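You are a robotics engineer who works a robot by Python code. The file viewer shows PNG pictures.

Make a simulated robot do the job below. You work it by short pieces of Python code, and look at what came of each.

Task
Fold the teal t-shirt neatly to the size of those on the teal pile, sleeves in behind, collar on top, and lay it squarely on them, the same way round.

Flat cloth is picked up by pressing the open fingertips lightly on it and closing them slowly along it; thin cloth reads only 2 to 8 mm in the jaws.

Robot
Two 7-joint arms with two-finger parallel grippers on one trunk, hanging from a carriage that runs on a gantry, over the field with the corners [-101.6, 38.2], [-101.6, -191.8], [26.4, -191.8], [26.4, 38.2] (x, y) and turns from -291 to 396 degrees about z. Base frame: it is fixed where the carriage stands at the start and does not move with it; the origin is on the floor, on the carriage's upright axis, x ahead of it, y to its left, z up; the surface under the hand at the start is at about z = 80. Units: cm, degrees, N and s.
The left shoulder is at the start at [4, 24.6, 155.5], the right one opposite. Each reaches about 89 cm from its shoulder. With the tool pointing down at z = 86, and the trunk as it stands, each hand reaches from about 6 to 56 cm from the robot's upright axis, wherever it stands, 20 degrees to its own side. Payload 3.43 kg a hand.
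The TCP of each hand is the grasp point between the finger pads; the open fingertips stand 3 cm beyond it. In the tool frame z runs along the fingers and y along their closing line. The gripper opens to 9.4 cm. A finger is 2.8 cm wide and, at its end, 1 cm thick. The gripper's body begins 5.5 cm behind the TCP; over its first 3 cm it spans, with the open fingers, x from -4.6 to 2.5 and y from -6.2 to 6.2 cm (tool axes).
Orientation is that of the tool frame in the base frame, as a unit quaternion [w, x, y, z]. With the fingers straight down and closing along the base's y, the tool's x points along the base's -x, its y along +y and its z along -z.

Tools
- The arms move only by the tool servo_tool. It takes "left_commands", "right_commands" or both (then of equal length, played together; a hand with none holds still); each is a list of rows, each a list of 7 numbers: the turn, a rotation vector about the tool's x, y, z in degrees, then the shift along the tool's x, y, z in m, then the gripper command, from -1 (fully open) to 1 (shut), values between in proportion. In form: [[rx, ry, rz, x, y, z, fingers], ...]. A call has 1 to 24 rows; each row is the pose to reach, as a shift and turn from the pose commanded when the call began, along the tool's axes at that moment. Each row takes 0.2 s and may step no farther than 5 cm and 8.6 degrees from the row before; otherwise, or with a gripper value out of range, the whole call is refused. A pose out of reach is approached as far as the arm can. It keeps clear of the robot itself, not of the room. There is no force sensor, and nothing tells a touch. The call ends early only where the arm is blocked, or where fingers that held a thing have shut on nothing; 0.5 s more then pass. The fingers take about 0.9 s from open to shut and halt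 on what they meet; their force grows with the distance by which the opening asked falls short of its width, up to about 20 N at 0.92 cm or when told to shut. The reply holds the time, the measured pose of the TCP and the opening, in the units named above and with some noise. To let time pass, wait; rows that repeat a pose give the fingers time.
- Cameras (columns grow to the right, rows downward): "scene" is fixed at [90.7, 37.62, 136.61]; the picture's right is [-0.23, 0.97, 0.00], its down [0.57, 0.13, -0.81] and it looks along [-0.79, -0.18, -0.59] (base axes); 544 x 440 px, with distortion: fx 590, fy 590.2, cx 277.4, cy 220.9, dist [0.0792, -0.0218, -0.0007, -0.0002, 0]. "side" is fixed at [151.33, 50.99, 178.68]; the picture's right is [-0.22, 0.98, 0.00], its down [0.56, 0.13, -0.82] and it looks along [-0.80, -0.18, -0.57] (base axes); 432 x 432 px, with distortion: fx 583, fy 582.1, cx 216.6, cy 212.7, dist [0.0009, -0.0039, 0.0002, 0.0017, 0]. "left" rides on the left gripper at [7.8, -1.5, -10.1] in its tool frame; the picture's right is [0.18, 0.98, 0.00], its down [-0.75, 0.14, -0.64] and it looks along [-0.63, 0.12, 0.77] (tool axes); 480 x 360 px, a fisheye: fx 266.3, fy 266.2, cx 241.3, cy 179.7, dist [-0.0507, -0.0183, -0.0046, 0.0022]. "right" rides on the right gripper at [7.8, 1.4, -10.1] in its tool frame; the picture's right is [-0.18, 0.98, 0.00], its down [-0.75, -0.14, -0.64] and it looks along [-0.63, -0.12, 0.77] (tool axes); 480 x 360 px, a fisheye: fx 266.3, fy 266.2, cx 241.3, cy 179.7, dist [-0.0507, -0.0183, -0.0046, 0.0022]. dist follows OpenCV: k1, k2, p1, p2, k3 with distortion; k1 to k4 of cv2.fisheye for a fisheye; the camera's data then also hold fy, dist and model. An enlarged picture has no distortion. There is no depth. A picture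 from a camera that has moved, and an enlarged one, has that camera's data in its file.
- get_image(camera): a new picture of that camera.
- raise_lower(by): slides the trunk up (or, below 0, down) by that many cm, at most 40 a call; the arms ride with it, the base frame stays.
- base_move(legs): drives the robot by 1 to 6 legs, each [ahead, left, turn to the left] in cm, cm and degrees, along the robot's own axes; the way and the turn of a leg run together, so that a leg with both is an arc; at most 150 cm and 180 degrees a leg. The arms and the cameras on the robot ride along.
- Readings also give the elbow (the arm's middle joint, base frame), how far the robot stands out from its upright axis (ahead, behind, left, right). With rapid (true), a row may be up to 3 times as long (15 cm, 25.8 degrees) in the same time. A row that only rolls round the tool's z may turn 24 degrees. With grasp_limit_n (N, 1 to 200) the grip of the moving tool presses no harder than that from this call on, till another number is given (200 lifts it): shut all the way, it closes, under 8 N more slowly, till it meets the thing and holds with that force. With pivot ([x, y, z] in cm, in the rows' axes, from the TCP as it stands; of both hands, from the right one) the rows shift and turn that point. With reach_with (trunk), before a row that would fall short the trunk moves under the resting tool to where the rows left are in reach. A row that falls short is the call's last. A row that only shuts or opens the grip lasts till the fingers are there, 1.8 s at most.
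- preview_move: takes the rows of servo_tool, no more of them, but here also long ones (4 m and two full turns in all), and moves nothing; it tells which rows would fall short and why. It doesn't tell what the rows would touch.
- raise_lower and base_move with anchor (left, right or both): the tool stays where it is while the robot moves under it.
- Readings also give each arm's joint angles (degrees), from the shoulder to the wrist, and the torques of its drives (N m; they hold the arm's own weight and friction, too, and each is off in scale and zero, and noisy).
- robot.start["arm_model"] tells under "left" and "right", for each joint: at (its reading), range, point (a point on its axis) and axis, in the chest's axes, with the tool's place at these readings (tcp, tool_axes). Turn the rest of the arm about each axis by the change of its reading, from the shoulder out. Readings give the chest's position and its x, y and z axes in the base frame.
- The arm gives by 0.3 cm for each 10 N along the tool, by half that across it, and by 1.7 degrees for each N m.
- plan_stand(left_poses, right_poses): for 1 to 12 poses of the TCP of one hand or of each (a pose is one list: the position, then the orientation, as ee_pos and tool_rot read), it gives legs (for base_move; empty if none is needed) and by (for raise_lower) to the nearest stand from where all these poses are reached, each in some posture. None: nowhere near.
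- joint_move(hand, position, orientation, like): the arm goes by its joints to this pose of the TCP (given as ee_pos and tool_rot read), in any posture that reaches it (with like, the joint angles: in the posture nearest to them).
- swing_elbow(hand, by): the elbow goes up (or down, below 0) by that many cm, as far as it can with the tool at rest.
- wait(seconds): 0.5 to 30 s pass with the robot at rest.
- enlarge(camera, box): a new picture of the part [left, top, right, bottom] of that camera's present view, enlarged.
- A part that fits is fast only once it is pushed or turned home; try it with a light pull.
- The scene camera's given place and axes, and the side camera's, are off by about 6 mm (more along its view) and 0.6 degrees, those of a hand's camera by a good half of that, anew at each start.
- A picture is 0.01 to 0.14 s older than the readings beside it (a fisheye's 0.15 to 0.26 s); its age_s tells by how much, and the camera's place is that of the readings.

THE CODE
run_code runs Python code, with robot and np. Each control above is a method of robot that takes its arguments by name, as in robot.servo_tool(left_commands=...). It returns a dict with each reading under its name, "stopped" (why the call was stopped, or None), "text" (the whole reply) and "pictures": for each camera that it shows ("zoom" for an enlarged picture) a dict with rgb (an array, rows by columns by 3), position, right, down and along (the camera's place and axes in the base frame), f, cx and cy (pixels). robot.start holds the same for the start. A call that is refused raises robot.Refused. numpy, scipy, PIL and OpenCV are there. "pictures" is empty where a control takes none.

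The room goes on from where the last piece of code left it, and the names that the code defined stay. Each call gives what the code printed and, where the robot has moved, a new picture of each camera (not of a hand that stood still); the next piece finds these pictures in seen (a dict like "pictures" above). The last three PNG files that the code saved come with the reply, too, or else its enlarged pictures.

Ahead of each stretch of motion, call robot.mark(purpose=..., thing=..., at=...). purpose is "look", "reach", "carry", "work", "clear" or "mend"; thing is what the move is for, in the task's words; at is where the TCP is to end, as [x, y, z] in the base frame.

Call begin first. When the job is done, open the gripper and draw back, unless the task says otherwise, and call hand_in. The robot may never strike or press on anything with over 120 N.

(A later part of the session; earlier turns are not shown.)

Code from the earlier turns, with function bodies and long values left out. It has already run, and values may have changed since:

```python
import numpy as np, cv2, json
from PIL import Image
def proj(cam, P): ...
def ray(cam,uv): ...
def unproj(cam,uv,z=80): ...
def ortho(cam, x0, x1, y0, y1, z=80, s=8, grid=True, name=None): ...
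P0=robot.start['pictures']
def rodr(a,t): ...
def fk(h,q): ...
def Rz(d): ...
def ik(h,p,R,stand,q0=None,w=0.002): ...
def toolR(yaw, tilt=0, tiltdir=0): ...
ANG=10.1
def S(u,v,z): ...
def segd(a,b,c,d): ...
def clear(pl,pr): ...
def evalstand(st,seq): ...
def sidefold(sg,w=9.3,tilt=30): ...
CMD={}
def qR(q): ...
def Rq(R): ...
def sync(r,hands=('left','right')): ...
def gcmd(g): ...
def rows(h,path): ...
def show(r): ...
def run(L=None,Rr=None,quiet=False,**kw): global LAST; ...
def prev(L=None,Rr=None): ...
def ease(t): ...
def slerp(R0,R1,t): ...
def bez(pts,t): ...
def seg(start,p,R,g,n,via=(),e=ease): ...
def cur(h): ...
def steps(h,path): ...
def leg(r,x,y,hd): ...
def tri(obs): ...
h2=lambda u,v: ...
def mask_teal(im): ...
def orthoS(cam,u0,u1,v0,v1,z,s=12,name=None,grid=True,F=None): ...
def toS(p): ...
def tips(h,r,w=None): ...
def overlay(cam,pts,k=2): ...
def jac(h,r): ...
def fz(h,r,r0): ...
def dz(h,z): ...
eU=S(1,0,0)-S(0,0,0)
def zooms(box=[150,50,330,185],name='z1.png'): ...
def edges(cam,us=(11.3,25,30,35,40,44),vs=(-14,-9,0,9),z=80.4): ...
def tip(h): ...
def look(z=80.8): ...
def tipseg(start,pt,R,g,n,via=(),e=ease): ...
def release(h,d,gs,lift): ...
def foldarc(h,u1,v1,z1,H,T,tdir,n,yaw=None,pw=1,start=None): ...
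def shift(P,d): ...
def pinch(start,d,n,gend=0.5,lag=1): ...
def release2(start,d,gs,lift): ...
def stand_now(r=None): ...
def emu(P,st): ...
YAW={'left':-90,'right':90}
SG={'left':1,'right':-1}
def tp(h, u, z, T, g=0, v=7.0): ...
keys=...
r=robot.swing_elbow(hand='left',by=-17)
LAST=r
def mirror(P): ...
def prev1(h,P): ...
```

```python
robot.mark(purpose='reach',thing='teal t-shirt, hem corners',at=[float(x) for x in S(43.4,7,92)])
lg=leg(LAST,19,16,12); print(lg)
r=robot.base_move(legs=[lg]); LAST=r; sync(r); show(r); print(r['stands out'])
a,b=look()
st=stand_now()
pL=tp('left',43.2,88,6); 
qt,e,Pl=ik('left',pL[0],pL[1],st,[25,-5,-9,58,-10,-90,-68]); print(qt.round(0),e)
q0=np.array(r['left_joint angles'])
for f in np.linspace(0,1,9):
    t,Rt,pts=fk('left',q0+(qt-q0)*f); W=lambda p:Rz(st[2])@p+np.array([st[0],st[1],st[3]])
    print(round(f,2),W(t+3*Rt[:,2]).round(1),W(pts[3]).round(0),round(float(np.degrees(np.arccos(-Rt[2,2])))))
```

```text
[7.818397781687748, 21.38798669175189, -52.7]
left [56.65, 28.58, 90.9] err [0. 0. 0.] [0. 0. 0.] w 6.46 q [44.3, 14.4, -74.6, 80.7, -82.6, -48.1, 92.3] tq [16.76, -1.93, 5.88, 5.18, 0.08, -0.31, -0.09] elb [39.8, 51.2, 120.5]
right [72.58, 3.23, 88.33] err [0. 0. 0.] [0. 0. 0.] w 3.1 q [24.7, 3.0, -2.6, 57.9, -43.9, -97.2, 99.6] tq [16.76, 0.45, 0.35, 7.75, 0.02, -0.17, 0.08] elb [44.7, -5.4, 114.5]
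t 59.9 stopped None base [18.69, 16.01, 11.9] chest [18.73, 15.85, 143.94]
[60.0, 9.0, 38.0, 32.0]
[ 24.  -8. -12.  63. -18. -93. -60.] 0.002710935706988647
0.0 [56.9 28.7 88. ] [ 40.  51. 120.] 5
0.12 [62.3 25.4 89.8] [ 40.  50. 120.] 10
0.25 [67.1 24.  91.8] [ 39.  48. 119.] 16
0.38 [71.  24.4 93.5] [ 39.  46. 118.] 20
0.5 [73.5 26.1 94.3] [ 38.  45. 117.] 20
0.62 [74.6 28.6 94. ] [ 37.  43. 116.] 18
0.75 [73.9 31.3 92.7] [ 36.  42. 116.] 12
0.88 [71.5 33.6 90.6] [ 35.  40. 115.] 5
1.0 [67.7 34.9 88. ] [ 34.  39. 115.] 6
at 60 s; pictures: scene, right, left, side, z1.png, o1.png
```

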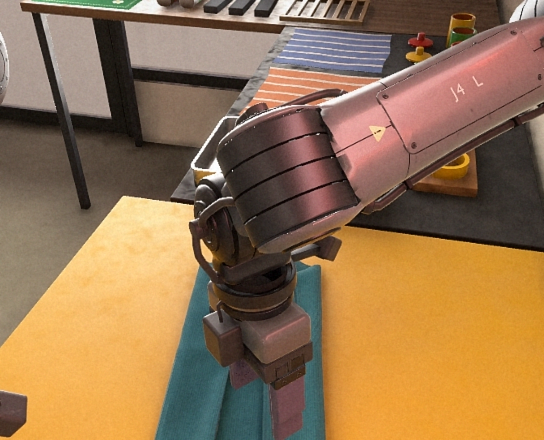

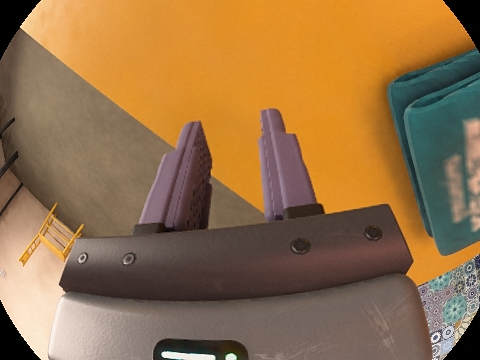

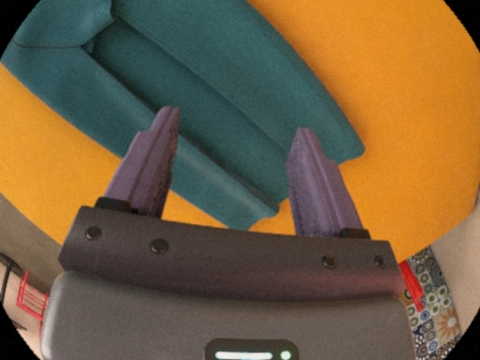

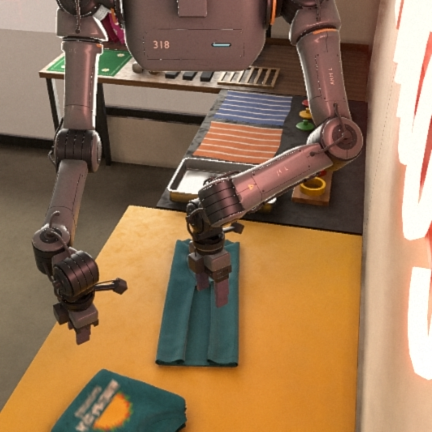

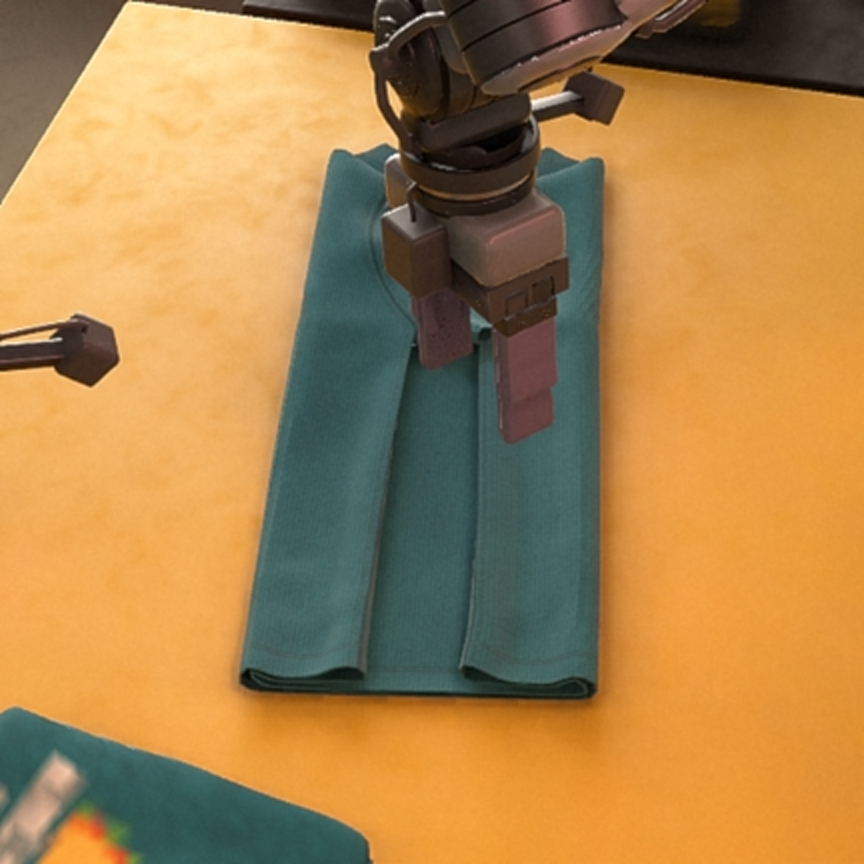

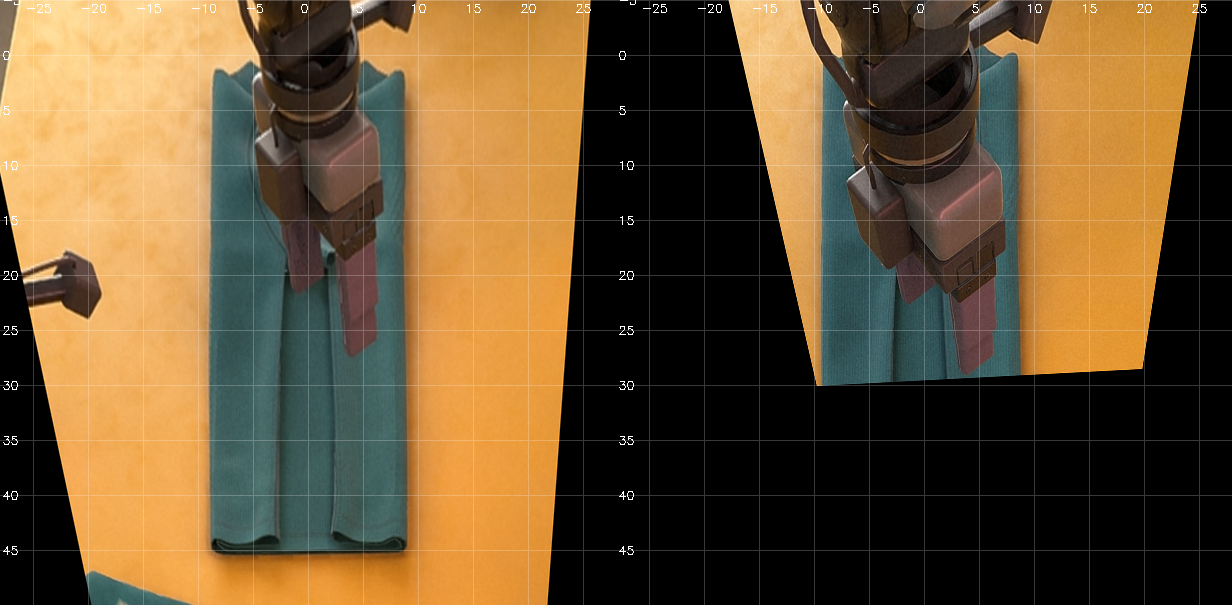

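```python
robot.mark(purpose='reach',thing='teal t-shirt, hem corners',at=[float(x) for x in tp('left',43.4,82.5,6)[0]])
r=robot.joint_move(hand='left',position=[float(x) for x in pL[0]],orientation=Rq(pL[1]),like=[float(x) for x in qt]); LAST=r; sync(r); show(r)
tL=tp('left',43.4,83,6.5,4.0); tR=tp('right',43.4,83,6.5,4.0)
L=seg(cur('left'),*tL,20); Rr=seg(cur('right'),*tR,20,via=[S(41,-14,91)],e=lambda t:0.7*t+0.3*(3*t*t-2*t**3))
print(steps('left',L),steps('right',Rr)); prev(L,Rr)
```

```text
left [67.97, 34.97, 90.97] err [0. 0. 0.] [0. 0. 0.] w 6.46 q [23.8, -7.8, -11.0, 62.6, -21.4, -93.3, -57.4] tq [17.63, -5.24, -1.59, 7.87, -0.13, -0.29, -0.02] elb [34.5, 39.1, 114.5]
right [72.6, 3.24, 88.35] err [0. 0. 0.] [0. 0. 0.] w 3.1 q [24.7, 2.9, -2.5, 58.1, -43.9, -97.4, 99.5] tq [16.26, -0.3, 0.38, 7.8, -0.01, -0.11, 0.08] elb [44.7, -5.4, 114.4]
t 63.3 stopped None base [18.69, 16.03, 11.9] chest [18.73, 15.88, 143.89]
(np.float64(0.31), np.float64(0.05)) (np.float64(1.08), np.float64(8.24))
every row is in reach
at 63 s; pictures: scene, left, side
```

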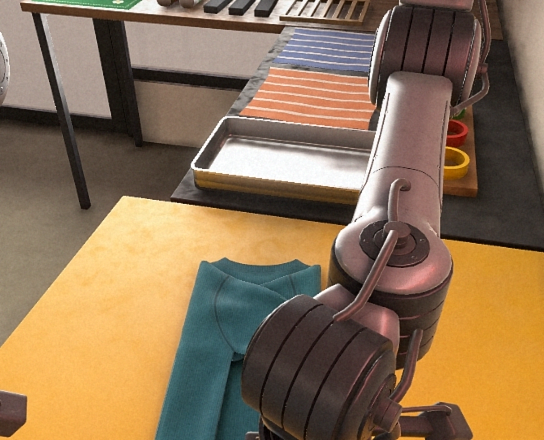

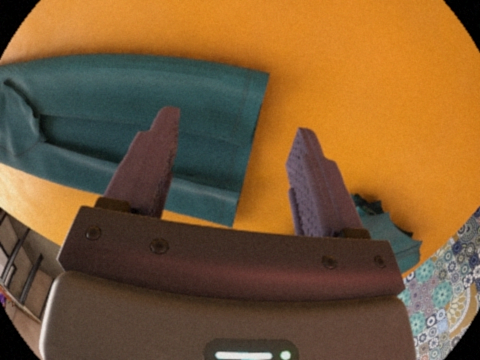

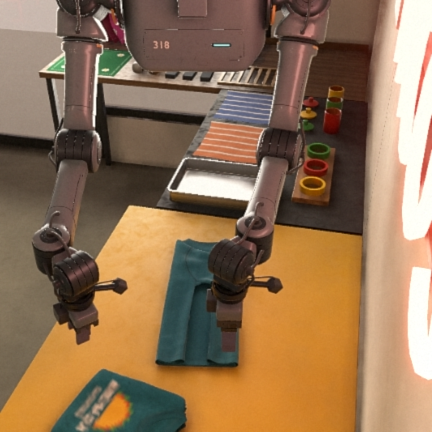

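```python
PLh=seen['left']
r=run(L,Rr); r0=r
a=robot.get_image(camera='left')['pictures']['left']; b=robot.get_image(camera='right')['pictures']['right']
Image.fromarray(np.hstack([orthoS(a,30,52,-12,12,80.8,s=20),orthoS(b,30,52,-12,12,80.8,s=20)])).save('o1.png')
zooms();
```

```text
left [68.21, 35.0, 86.02] err [0.03 0.01 0.04] [ 0.4 -0.   0.4] w 3.97 q [27.7, -6.8, -14.5, 49.3, -18.8, -83.6, -57.0] tq [18.0, -4.61, -0.69, 8.1, -0.11, -0.34, -0.03] elb [36.3, 39.9, 115.6]
right [70.63, 21.2, 85.96] err [-0.01 -0.01 -0.02] [-0.1 -0.2  0.2] w 4.0 q [46.0, -4.2, -39.8, 25.4, -59.8, -56.8, -3.4] tq [19.03, -3.87, 2.12, 6.58, -0.29, 0.04, 0.1] elb [52.2, 2.4, 122.3]
t 67.9 stopped None base [18.69, 16.03, 11.9] chest [18.74, 15.87, 143.95]
at 68 s; pictures: scene, right, left, side, o1.png, z1.png
```

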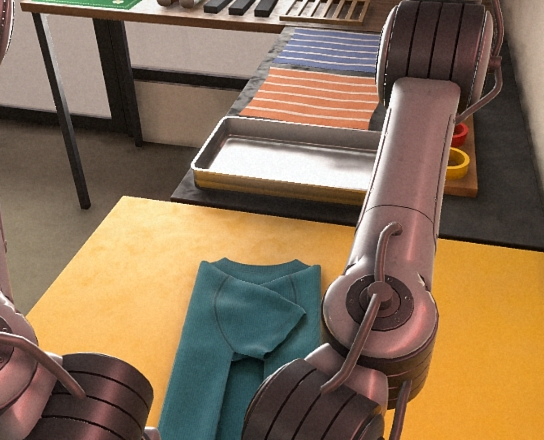

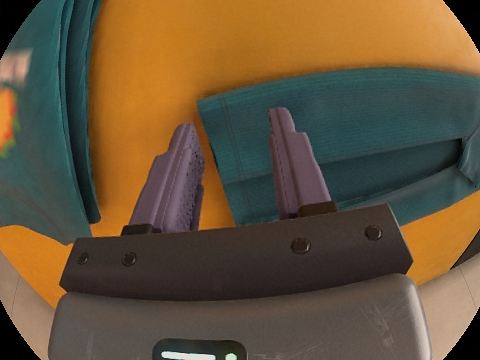

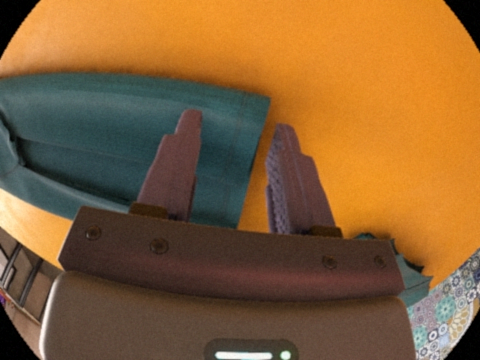

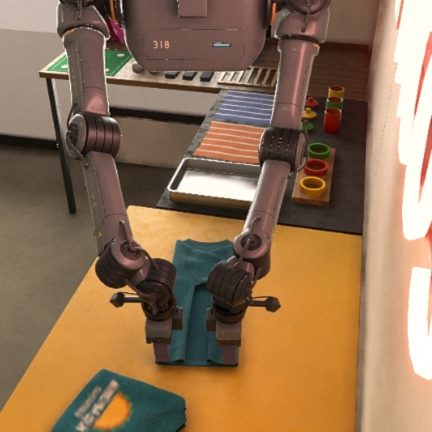

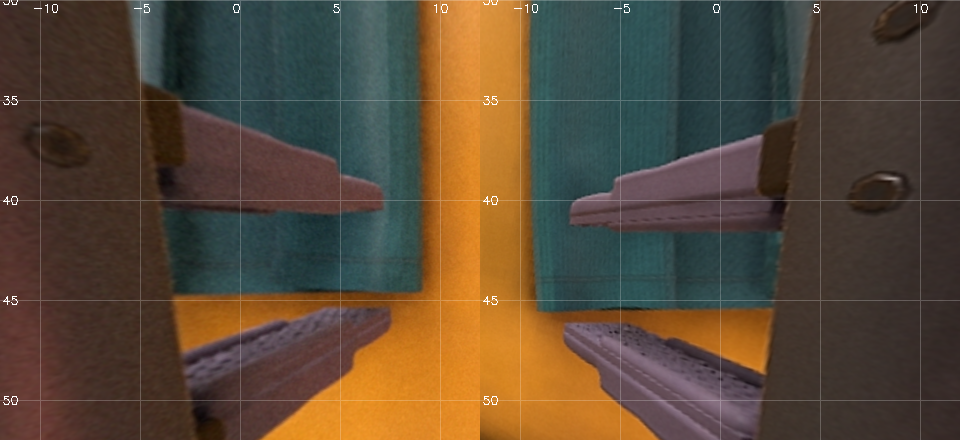

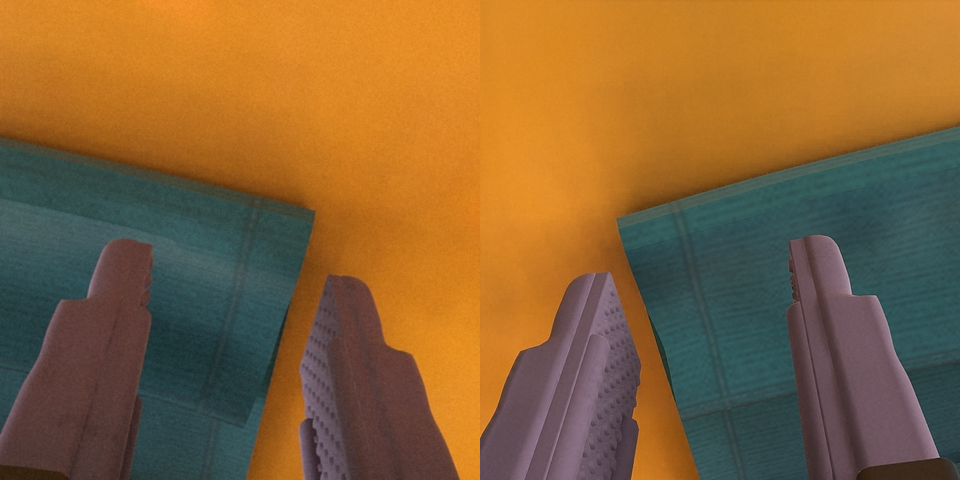

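```python
def scoop_pose(h,uin,out,g,thick,press,cap,v=7.0,gc=None,up=0):
    # out=+1: the outer finger lies toward +u. inner pad edge on the stack, outer finger on the table
    th=min(np.degrees(np.arcsin(min(thick/(g+0.7),1))),cap); t=np.radians(th)
    u=uin+out*g/2*np.cos(t); z=80+thick-press+up-g/2*np.sin(t)
    return tp(h,u,z,out*th,g if gc is None else gc,v)
def scoop(h,uin,out,g0,gend,thick,press,cap,drift=0.3,step=0.4,v=7.0):
    gs=list(np.arange(g0-step,0.25,-step))+[0,0,0]; P=[]
    for i,g in enumerate(gs):
        gl=max(g0 if i==0 else gs[i-1],gend)
        P.append(scoop_pose(h,uin-out*drift*(g0-gl)/(g0-gend),out,gl,thick,press,cap,v,gc=float(g)))
    return P
PP={}
for h in ('left','right'):
    s=scoop_pose(h,41.35,1,4.0,0.46,0.18,13)
    PP[h]=seg(cur(h),*s,6,e=lambda t:1-(1-t)**2)
Q={h:scoop(h,41.35,1,4.0,0.9,0.46,0.18,13) for h in PP}
prev(PP['left']+Q['left'],PP['right']+Q['right'])
```

```text
every row is in reach
at 68 s; pictures: scene, side
```

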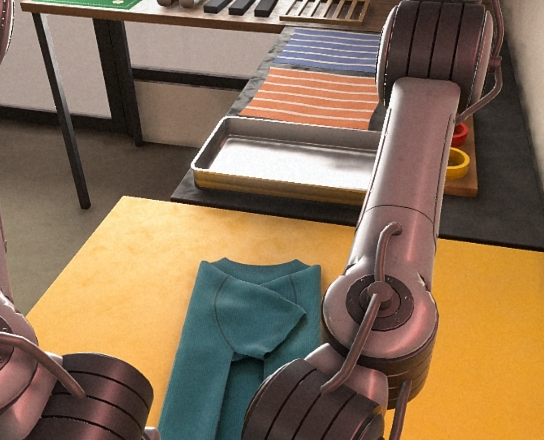

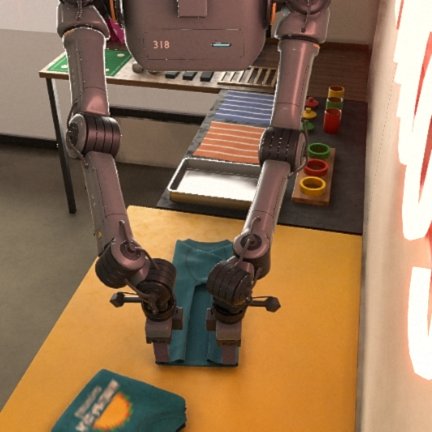

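```python
robot.mark(purpose='work',thing='teal t-shirt, pinch both hem corners',at=[float(x) for x in Q['left'][-1][0]])
r=run(PP['left'],PP['right']); zooms(name='z2.png')
r=run(Q['left'],Q['right']); zooms(name='z3.png')
b=robot.enlarge(camera='side',box=[140,300,260,390])['pictures']['zoom']
Image.fromarray(cv2.resize(b['rgb'],None,fx=2,fy=2,interpolation=cv2.INTER_CUBIC)).save('z1.png')
```

```text
left [68.09, 35.03, 83.27] err [0.01 0.05 0.2 ] [0.5 0.5 0.4] w 3.9 q [29.9, -6.7, -16.5, 41.4, -17.1, -77.2, -57.6] tq [17.19, -3.69, -0.79, 6.09, 0.04, 0.59, -0.13] elb [37.4, 40.1, 116.4]
right [70.59, 21.26, 83.27] err [0.05 0.07 0.2 ] [-0.  -0.2  0.2] w 3.97 q [46.4, -6.7, -40.7, 17.9, -50.0, -53.2, -12.5] tq [16.79, -4.32, 1.07, 5.06, 0.08, 0.47, 0.07] elb [51.8, 3.9, 122.6]
t 69.3 stopped None base [18.68, 16.03, 11.9] chest [18.74, 15.87, 143.98]
left [66.63, 34.78, 83.23] err [-0.    0.06  0.13] [0.1 0.1 0.4] w 0.74 q [32.4, -8.3, -12.5, 35.9, -18.2, -81.6, -58.8] tq [17.81, -3.88, -0.82, 6.23, -0.11, -0.4, -0.04] elb [38.7, 39.6, 117.3]
right [69.18, 21.05, 83.28] err [0.09 0.12 0.18] [ 0.  -0.1  0.2] w 0.77 q [45.9, -9.5, -24.2, 13.0, -41.6, -65.1, -28.7] tq [17.52, -3.14, 0.41, 4.95, -0.08, -0.19, 0.05] elb [51.6, 4.7, 122.8]
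t 77.5 stopped None base [18.69, 16.03, 11.9] chest [18.77, 15.9, 143.88]
at 78 s; pictures: scene, right, left, side, z2.png, z3.png, z1.png
```

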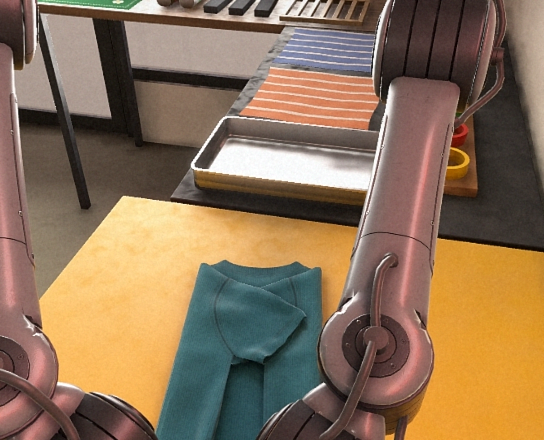

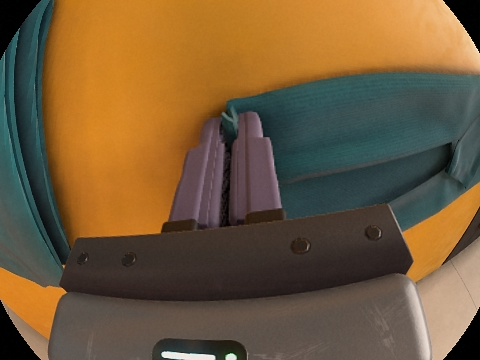

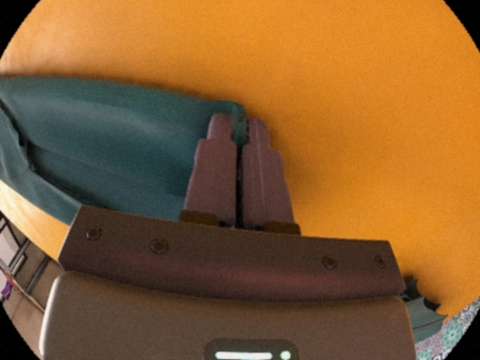

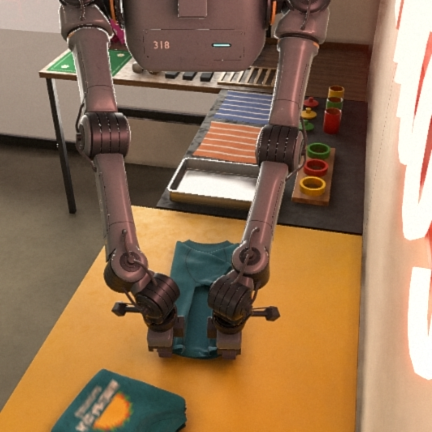

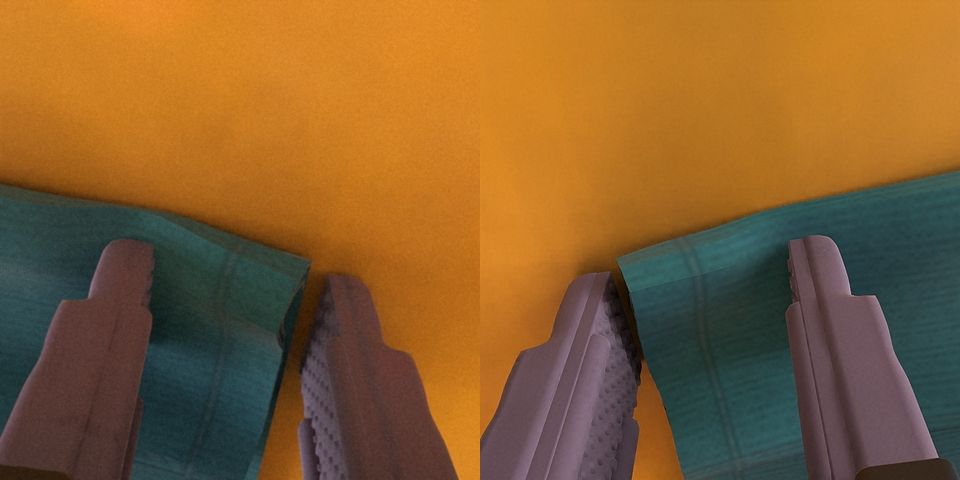

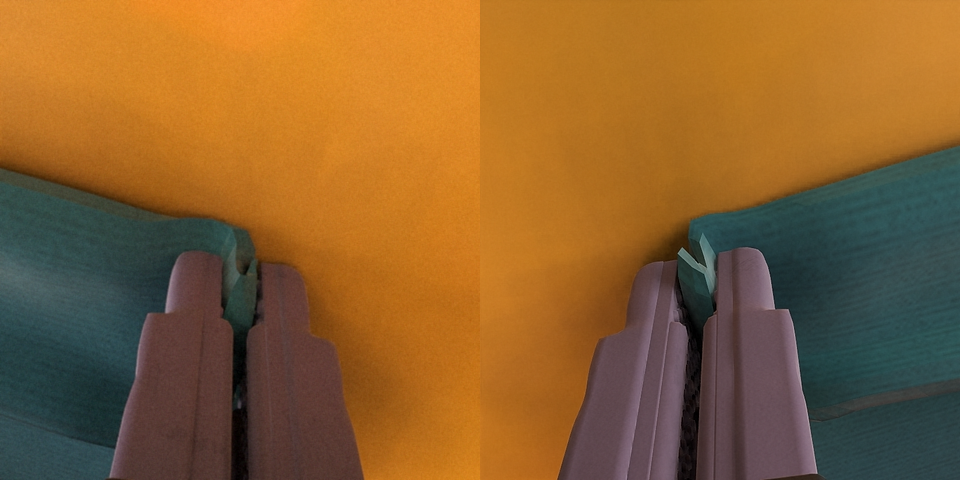

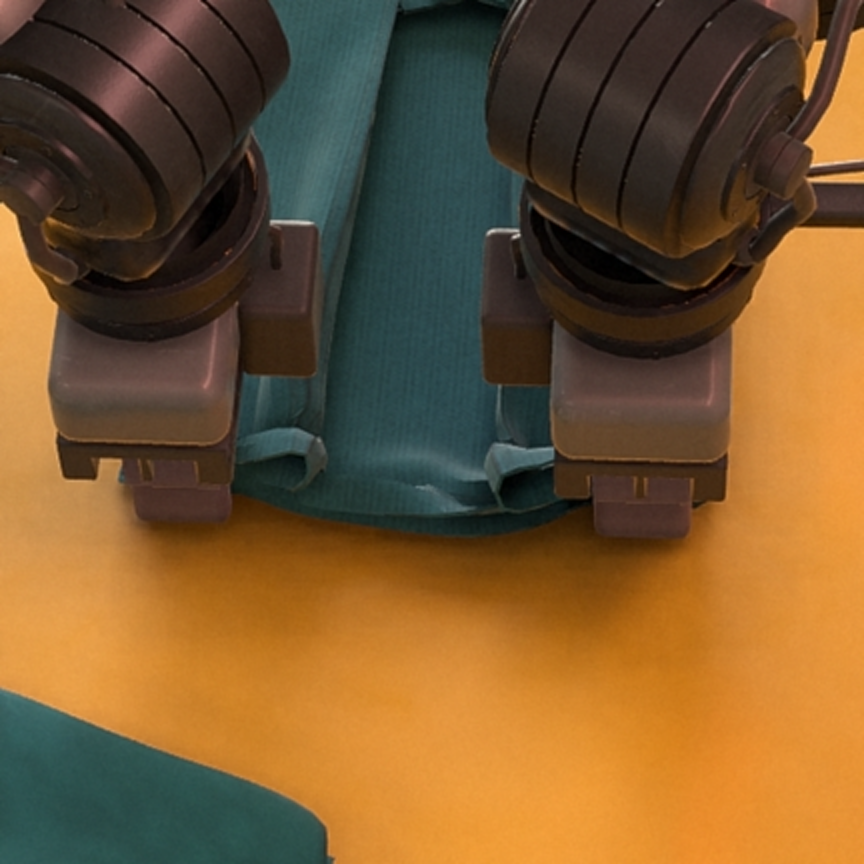

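```python
sc_before=b_prev=None
zc=robot.enlarge(camera='scene',box=[170,240,350,387])['pictures']['zoom']
zs=robot.enlarge(camera='side',box=[160,225,260,325])['pictures']['zoom']
Image.fromarray(np.hstack([orthoS(zc,-5,22,-12,12,80.4,s=20),orthoS(zs,-5,22,-12,12,80.4,s=20),orthoS(P0['scene'],-5,22,-12,12,80.4,s=20)])).save('o1.png')
print(toS(tip('left')),toS(tip('right')),tip('left')[2])
def arcseg(h,pts,T0,T1,n,g=0,e=ease,v=7.0):
    out=[]
    for i in range(1,n+1):
        f=e(i/n); u,z=bez(pts,f); out.append(tp(h,u,z,T0+(T1-T0)*f,g,v))
    return out
A1={h:arcseg(h,[(41.5,80.3),(40.5,90),(30.4,94)],13,-8,11) for h in SG}
A3={h:arcseg(h,[(16.4,94),(7.5,91),(5.95,83.3)],-8,-50,11) for h in SG}
st=stand_now(); st2=(st[0]-14*eU[0],st[1]-14*eU[1],st[2],st[3])
k2=[(0,84,-30),(2.5,80.6,-9),(5,80.6,-22),(8,89,-15),(16,98,-10),(22,103,-8)]
prev(A1['left'][1::2]+emu(A3['left'][::2]+[tp('left',*k) for k in k2],st2),A1['right'][1::2]+emu(A3['right'][::2]+[tp('right',*k) for k in k2],st2))
print(steps('left',A1['left']))
```

```text
[41.48846653  7.        ] [41.48846653 -7.        ] 80.17877202554524
right hand would fall short: row 17 (row 17: the arm would meet the robot's body; short by 3.0 cm and 1.0 degrees; another posture of the arm reaches the last pose; with reach_with the robot looks for a place from which the rows are in reach)
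(np.float64(2.1), np.float64(2.38))
at 78 s; pictures: scene, side, o1.png
```

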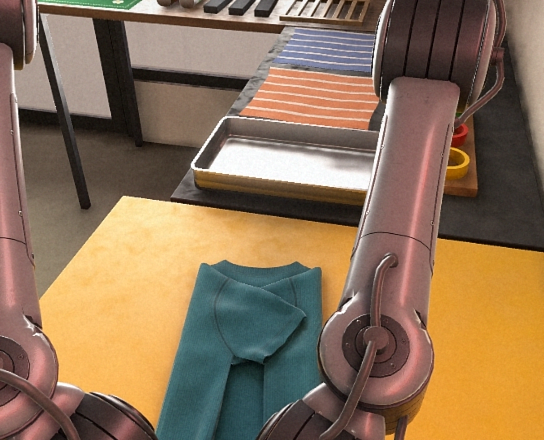

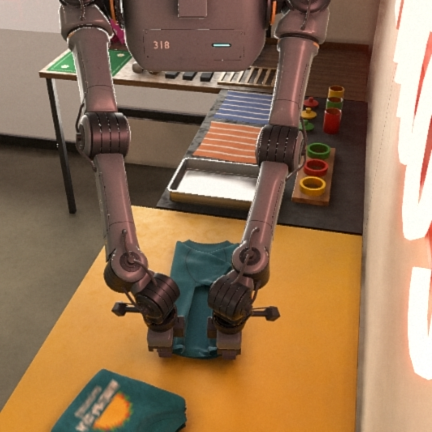

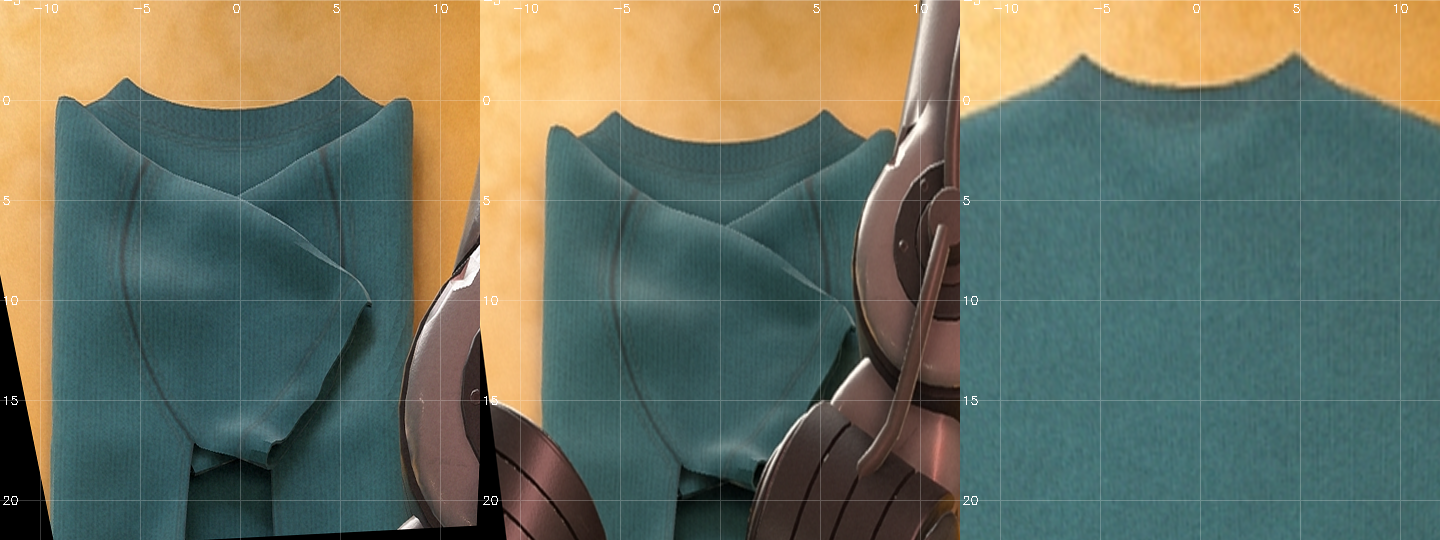

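```python
robot.mark(purpose='work',thing='teal t-shirt, fold hem up to the collar',at=[float(x) for x in tp('left',5.95,83.3,-50)[0]])
r=run(A1['left'],A1['right'],quiet=True)
assert not r['stopped'] and min(r['left_gripper_width'],r['right_gripper_width'])>0.3
bx,by,bh=r['robot x, y, heading']
r=robot.base_move(legs=[leg(r,bx-14*eU[0],by-14*eU[1],bh)]); LAST=r; sync(r); show(r)
print(toS(tip('left')),toS(tip('right')),tip('left')[2])
look();
```

```text
left [40.86, 30.06, 97.02] err [0. 0. 0.] [0. 0. 0.] w 0.7 q [-4.1, 1.6, -21.7, 109.0, -22.8, -98.2, -47.6] tq [8.25, -3.3, -1.25, 8.43, 0.11, -0.05, -0.04] elb [4.2, 38.2, 109.9]
right [43.33, 16.42, 96.95] err [0. 0. 0.] [0. 0. 0.] w 0.7 q [-1.8, 1.7, -27.6, 106.9, -22.3, -98.1, -38.6] tq [7.89, -5.13, -0.21, 8.75, 0.15, 0.16, 0.08] elb [15.7, -9.0, 109.9]
t 83.1 stopped None base [4.95, 13.07, 12.3] chest [5.02, 13.36, 143.9]
[16.3793271   6.96386726] [16.42677969 -6.90764863] 94.04775116554895
at 83 s; pictures: scene, right, left, side, z1.png, o1.png
```

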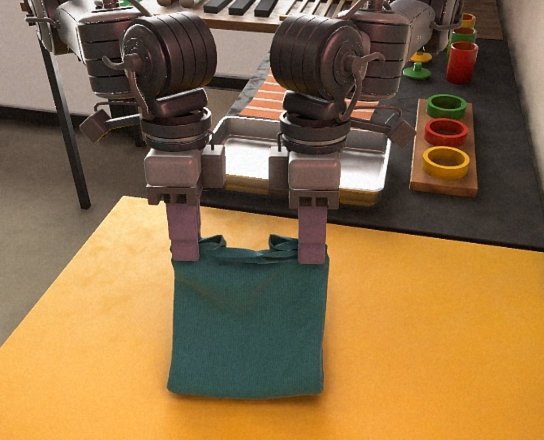

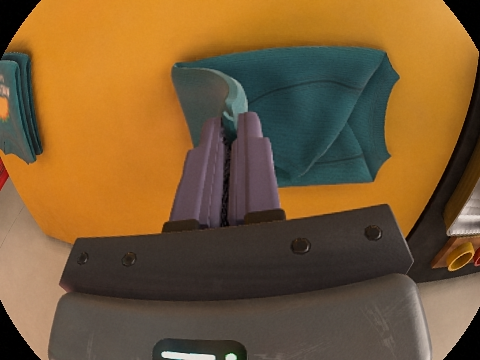

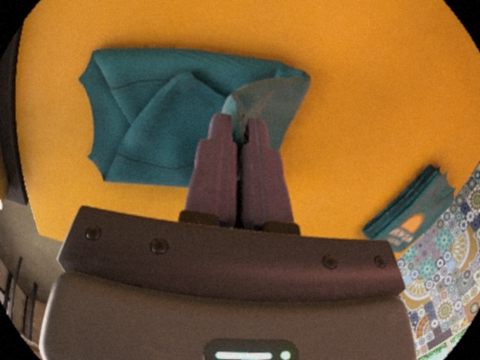

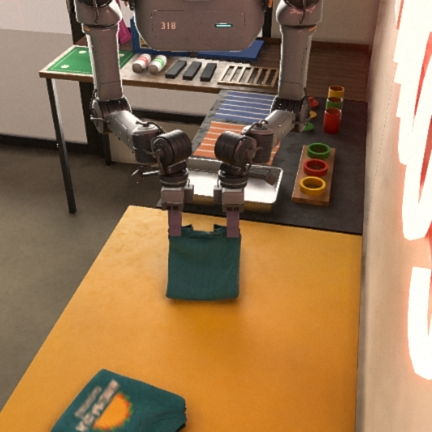

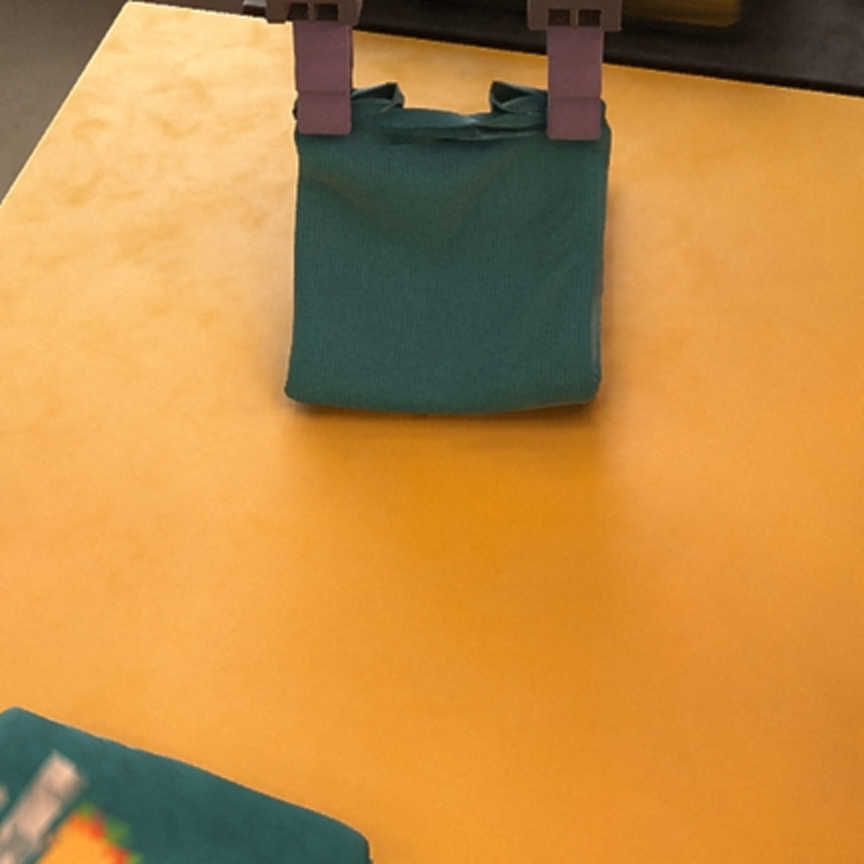

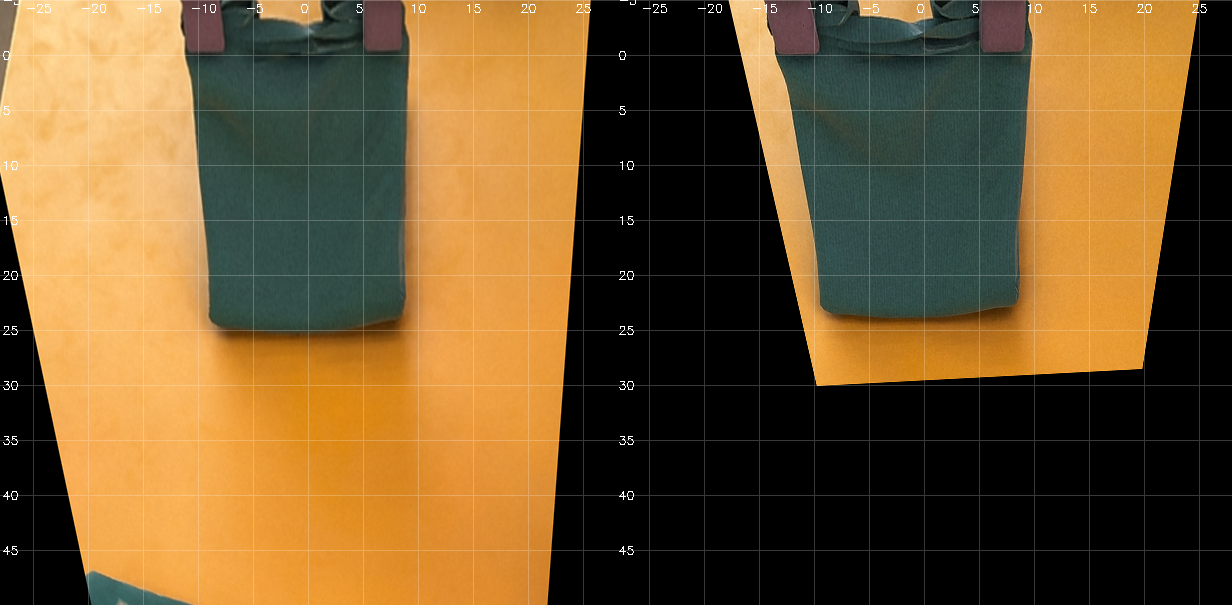

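```python
PLc,PRc=seen['left'],seen['right']
Image.fromarray(np.hstack([orthoS(PLc,-5,26,-12,12,80.4,s=20),orthoS(PRc,-5,26,-12,12,80.4,s=20)])).save('o2.png')
A3={h:arcseg(h,[(16.4,94),(7.8,90.5),(6.0,83.3)],-8,-55,13) for h in SG}
t=robot.preview_move(left_commands=rows('left',A3['left']),right_commands=rows('right',A3['right']))['text']; print(t,steps('left',A3['left']))
if 'every row' in t:
    r=run(A3['left'],A3['right']); look()
```

```text
every row is in reach (np.float64(1.68), np.float64(4.51))
!! time: 84.8
left_ee_pos: [34.83, 28.34, 93.78]
left_tool_rot: [0.137, 0.627, 0.75, 0.161]
left_gripper_width: 0.67
left_joint angles: [11.2, 35.7, -66.1, 117.2, -7.6, -78.5, -13.7]
left_joint torques: [10.59, 6.17, 3.96, 7.74, 0.46, -0.11, -0.12]
left_elbow: [6.6, 56.7, 115.5]
right_ee_pos: [37.38, 15.15, 93.91]
right_tool_rot: [-0.166, 0.748, -0.627, 0.138]
right_gripper_width: 0.7
right_joint angles: [17.9, 30.5, -73.4, 114.1, -11.7, -83.5, -0.6]
right_joint torques: [7.51, -0.96, 3.7, 7.38, 0.48, 0.03, 0.04]
right_elbow: [27.3, -21.9, 114.9]
left joints allow a turn about the tool's z of: [280.0, -240.0]
right joints allow a turn about the tool's z of: [290.0, -300.0]
trunk travel left (down, up): [-59.2, 18.9]
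robot x, y, heading: [4.92, 13.03, 12.3]
stands out: [35.0, 9.0, 50.0, 47.0]
chest position: [4.94, 13.16, 143.89]
chest axes: [[0.9769, 0.2139, -0.0009], [-0.2139, 0.9769, -0.0017], [0.0005, 0.0019, 1.0]]
stopped in row 6 (left hand): the arm was blocked; the commanded pose is now the measured one
left [34.83, 28.34, 93.78] err [6.22 0.4  8.76] [-5.6 30.1  0. ] w 0.67 q [11.2, 35.7, -66.1, 117.2, -7.6, -78.5, -13.7] tq [10.59, 6.17, 3.96, 7.74, 0.46, -0.11, -0.12] elb [6.6, 56.7, 115.5]
right [37.38, 15.15, 93.91] err [6.31 0.99 8.89] [-5.2 29.6  0. ] w 0.7 q [17.9, 30.5, -73.4, 114.1, -11.7, -83.5, -0.6] tq [7.51, -0.96, 3.7, 7.38, 0.48, 0.03, 0.04] elb [27.3, -21.9, 114.9]
t 84.8 stopped stopped in row 6 (left hand): the arm was blocked; the commanded pose is now the measured one base [4.92, 13.03, 12.3] chest [4.94, 13.16, 143.89]
at 85 s; pictures: scene, right, left, side, o2.png, z1.png, o1.png
```

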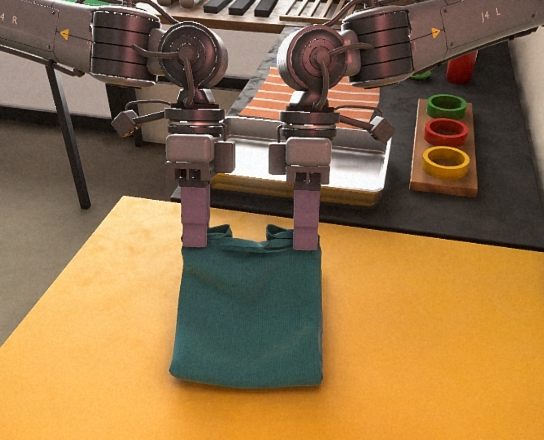

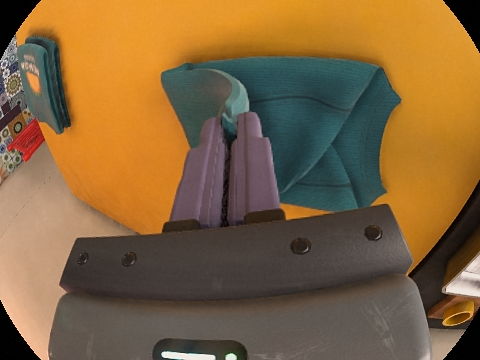

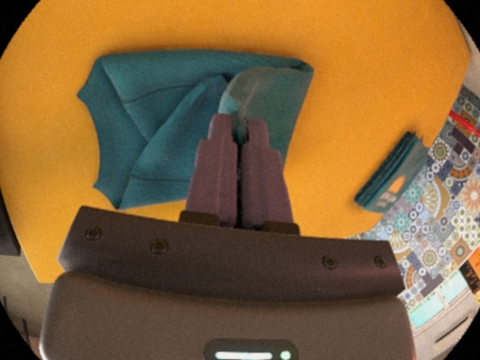

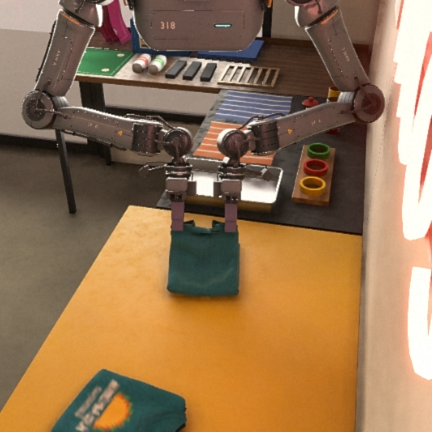

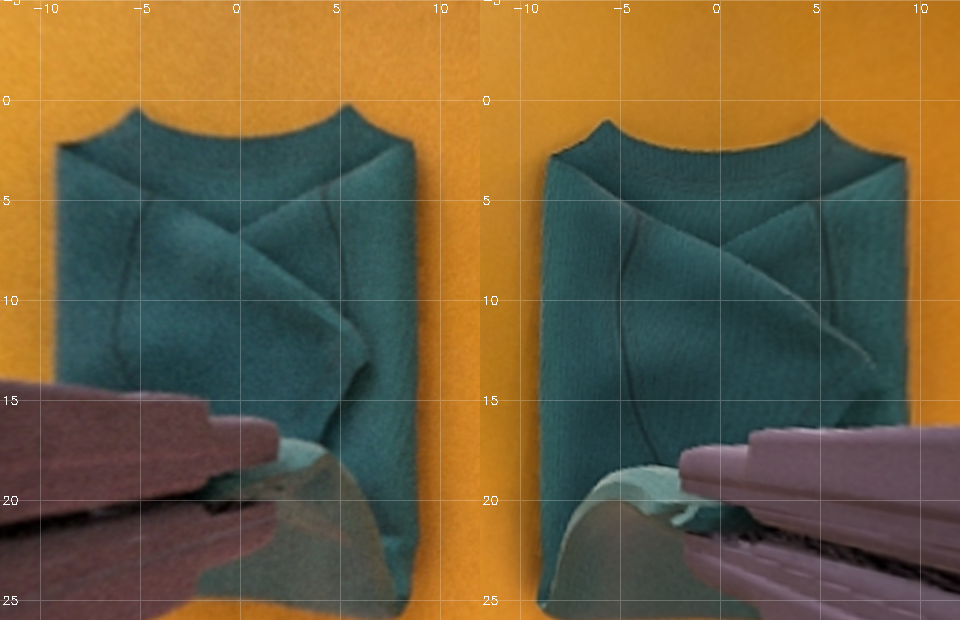

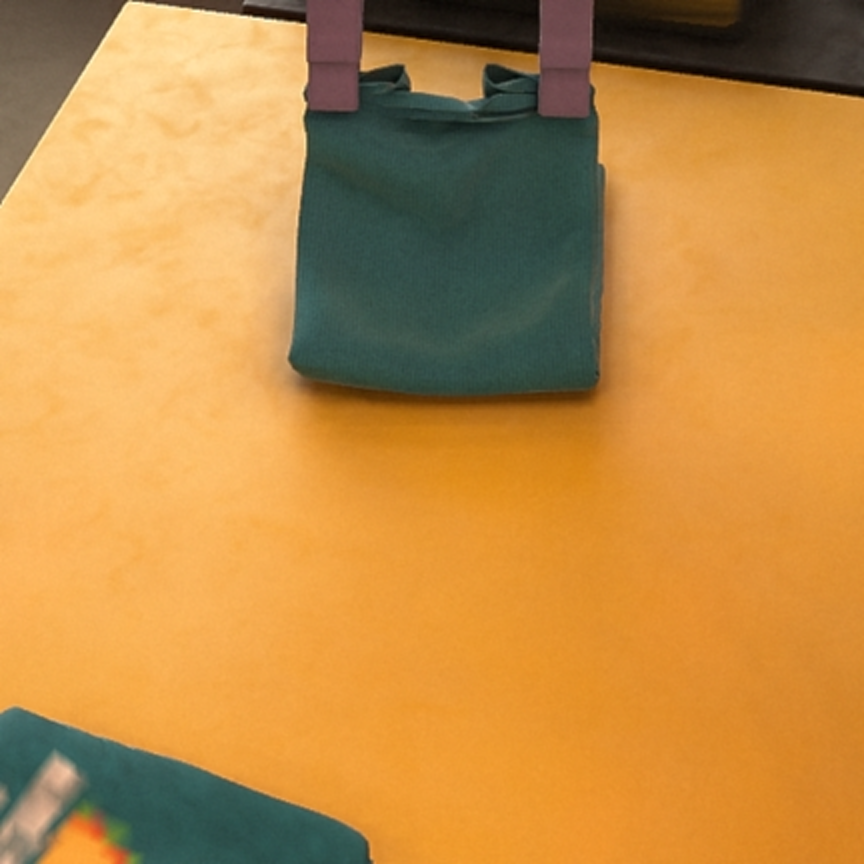

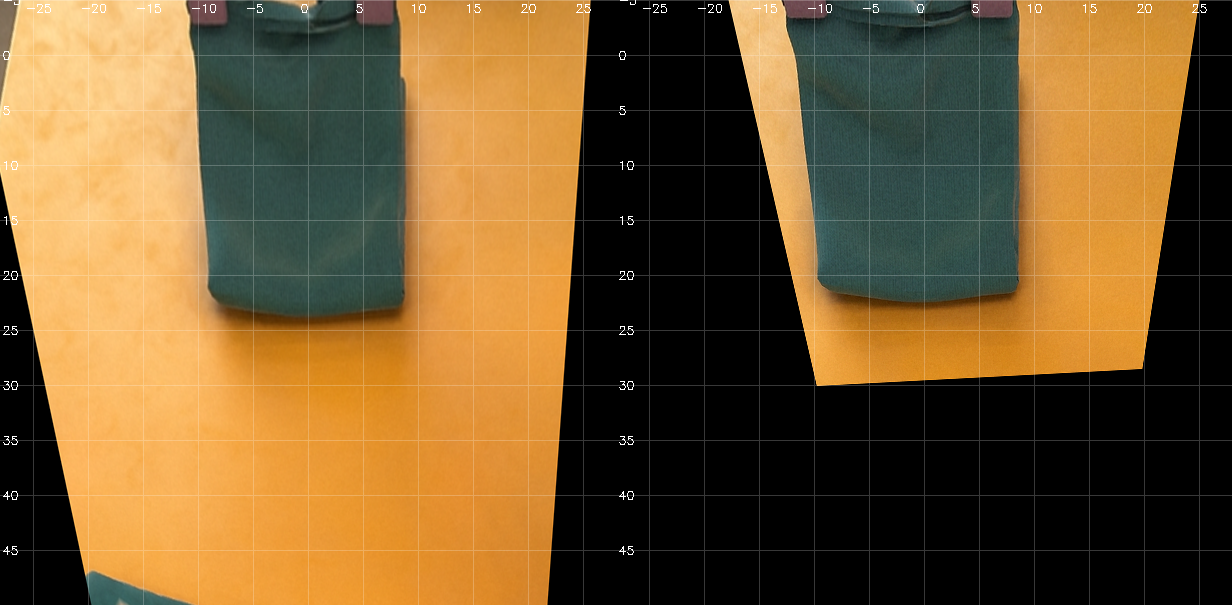

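```python
sync(LAST)
robot.mark(purpose='mend',thing='left elbow away from the wall, teal t-shirt held still',at=[float(x) for x in CMD['left'][0]])
r=robot.swing_elbow(hand='left',by=-4); LAST=r; show(r)
if r['left_elbow'][1]<55:
    r=robot.base_move(legs=[leg(r,-15,6,12.3)],anchor='both'); LAST=r; show(r); print(r['text'][-300:])
sync(LAST)
print(toS(tip('left')),toS(tip('right')),tip('left')[2],tip('right')[2])
look();
```

```text
left [35.0, 28.67, 93.89] err [0.17 0.33 0.11] [ 0.2  0.  -0.1] w 0.67 q [-0.8, 24.5, -63.0, 114.7, 53.6, -75.4, -79.9] tq [6.24, -0.21, 0.88, 7.75, 0.18, 0.18, -0.06] elb [2.1, 49.7, 111.9]
right [37.4, 15.54, 93.95] err [0.02 0.39 0.04] [0.1 0.1 0. ] w 0.7 q [17.5, 30.1, -73.0, 114.0, -11.8, -83.8, -0.8] tq [8.44, -0.11, 3.8, 7.85, 0.67, 0.1, 0.06] elb [27.2, -21.8, 114.8]
t 87.2 stopped None base [4.92, 13.04, 12.4] chest [5.0, 13.34, 143.87]
left [34.48, 28.87, 93.86] err [-0.35  0.53  0.08] [0.2 0.1 0.2] w 0.67 q [8.1, -0.3, -23.0, 87.8, 18.3, -71.6, -87.4] tq [13.35, -3.85, -0.79, 8.65, 0.11, 0.24, -0.05] elb [-9.0, 31.4, 110.8]
right [37.07, 15.73, 93.97] err [-0.31  0.58  0.06] [0.1 0.2 0.3] w 0.7 q [25.9, 9.2, -48.3, 80.0, -22.6, -73.2, -17.6] tq [14.97, -3.87, 3.92, 8.19, 0.66, 0.21, 0.06] elb [11.0, -16.3, 114.4]
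t 92.5 stopped None base [-15.58, 5.97, 12.6] chest [-15.22, 6.21, 143.94]
 0.66, 0.21, 0.06]
right_elbow: [11.0, -16.3, 114.4]
trunk travel left (down, up): [-59.2, 18.9]
robot x, y, heading: [-15.58, 5.97, 12.6]
stands out: [56.0, 9.0, 31.0, 36.0]
chest position: [-15.22, 6.21, 143.94]
chest axes: [[0.9758, 0.2185, -0.0001], [-0.2185, 0.9758, 0.0], [0.0001, 0.0001, 1.0]]
[10.72004303  6.8879821 ] [10.98622871 -6.49280967] 91.12672171428686 91.24619378905828
at 93 s; pictures: scene, right, left, side, z1.png, o1.png
```

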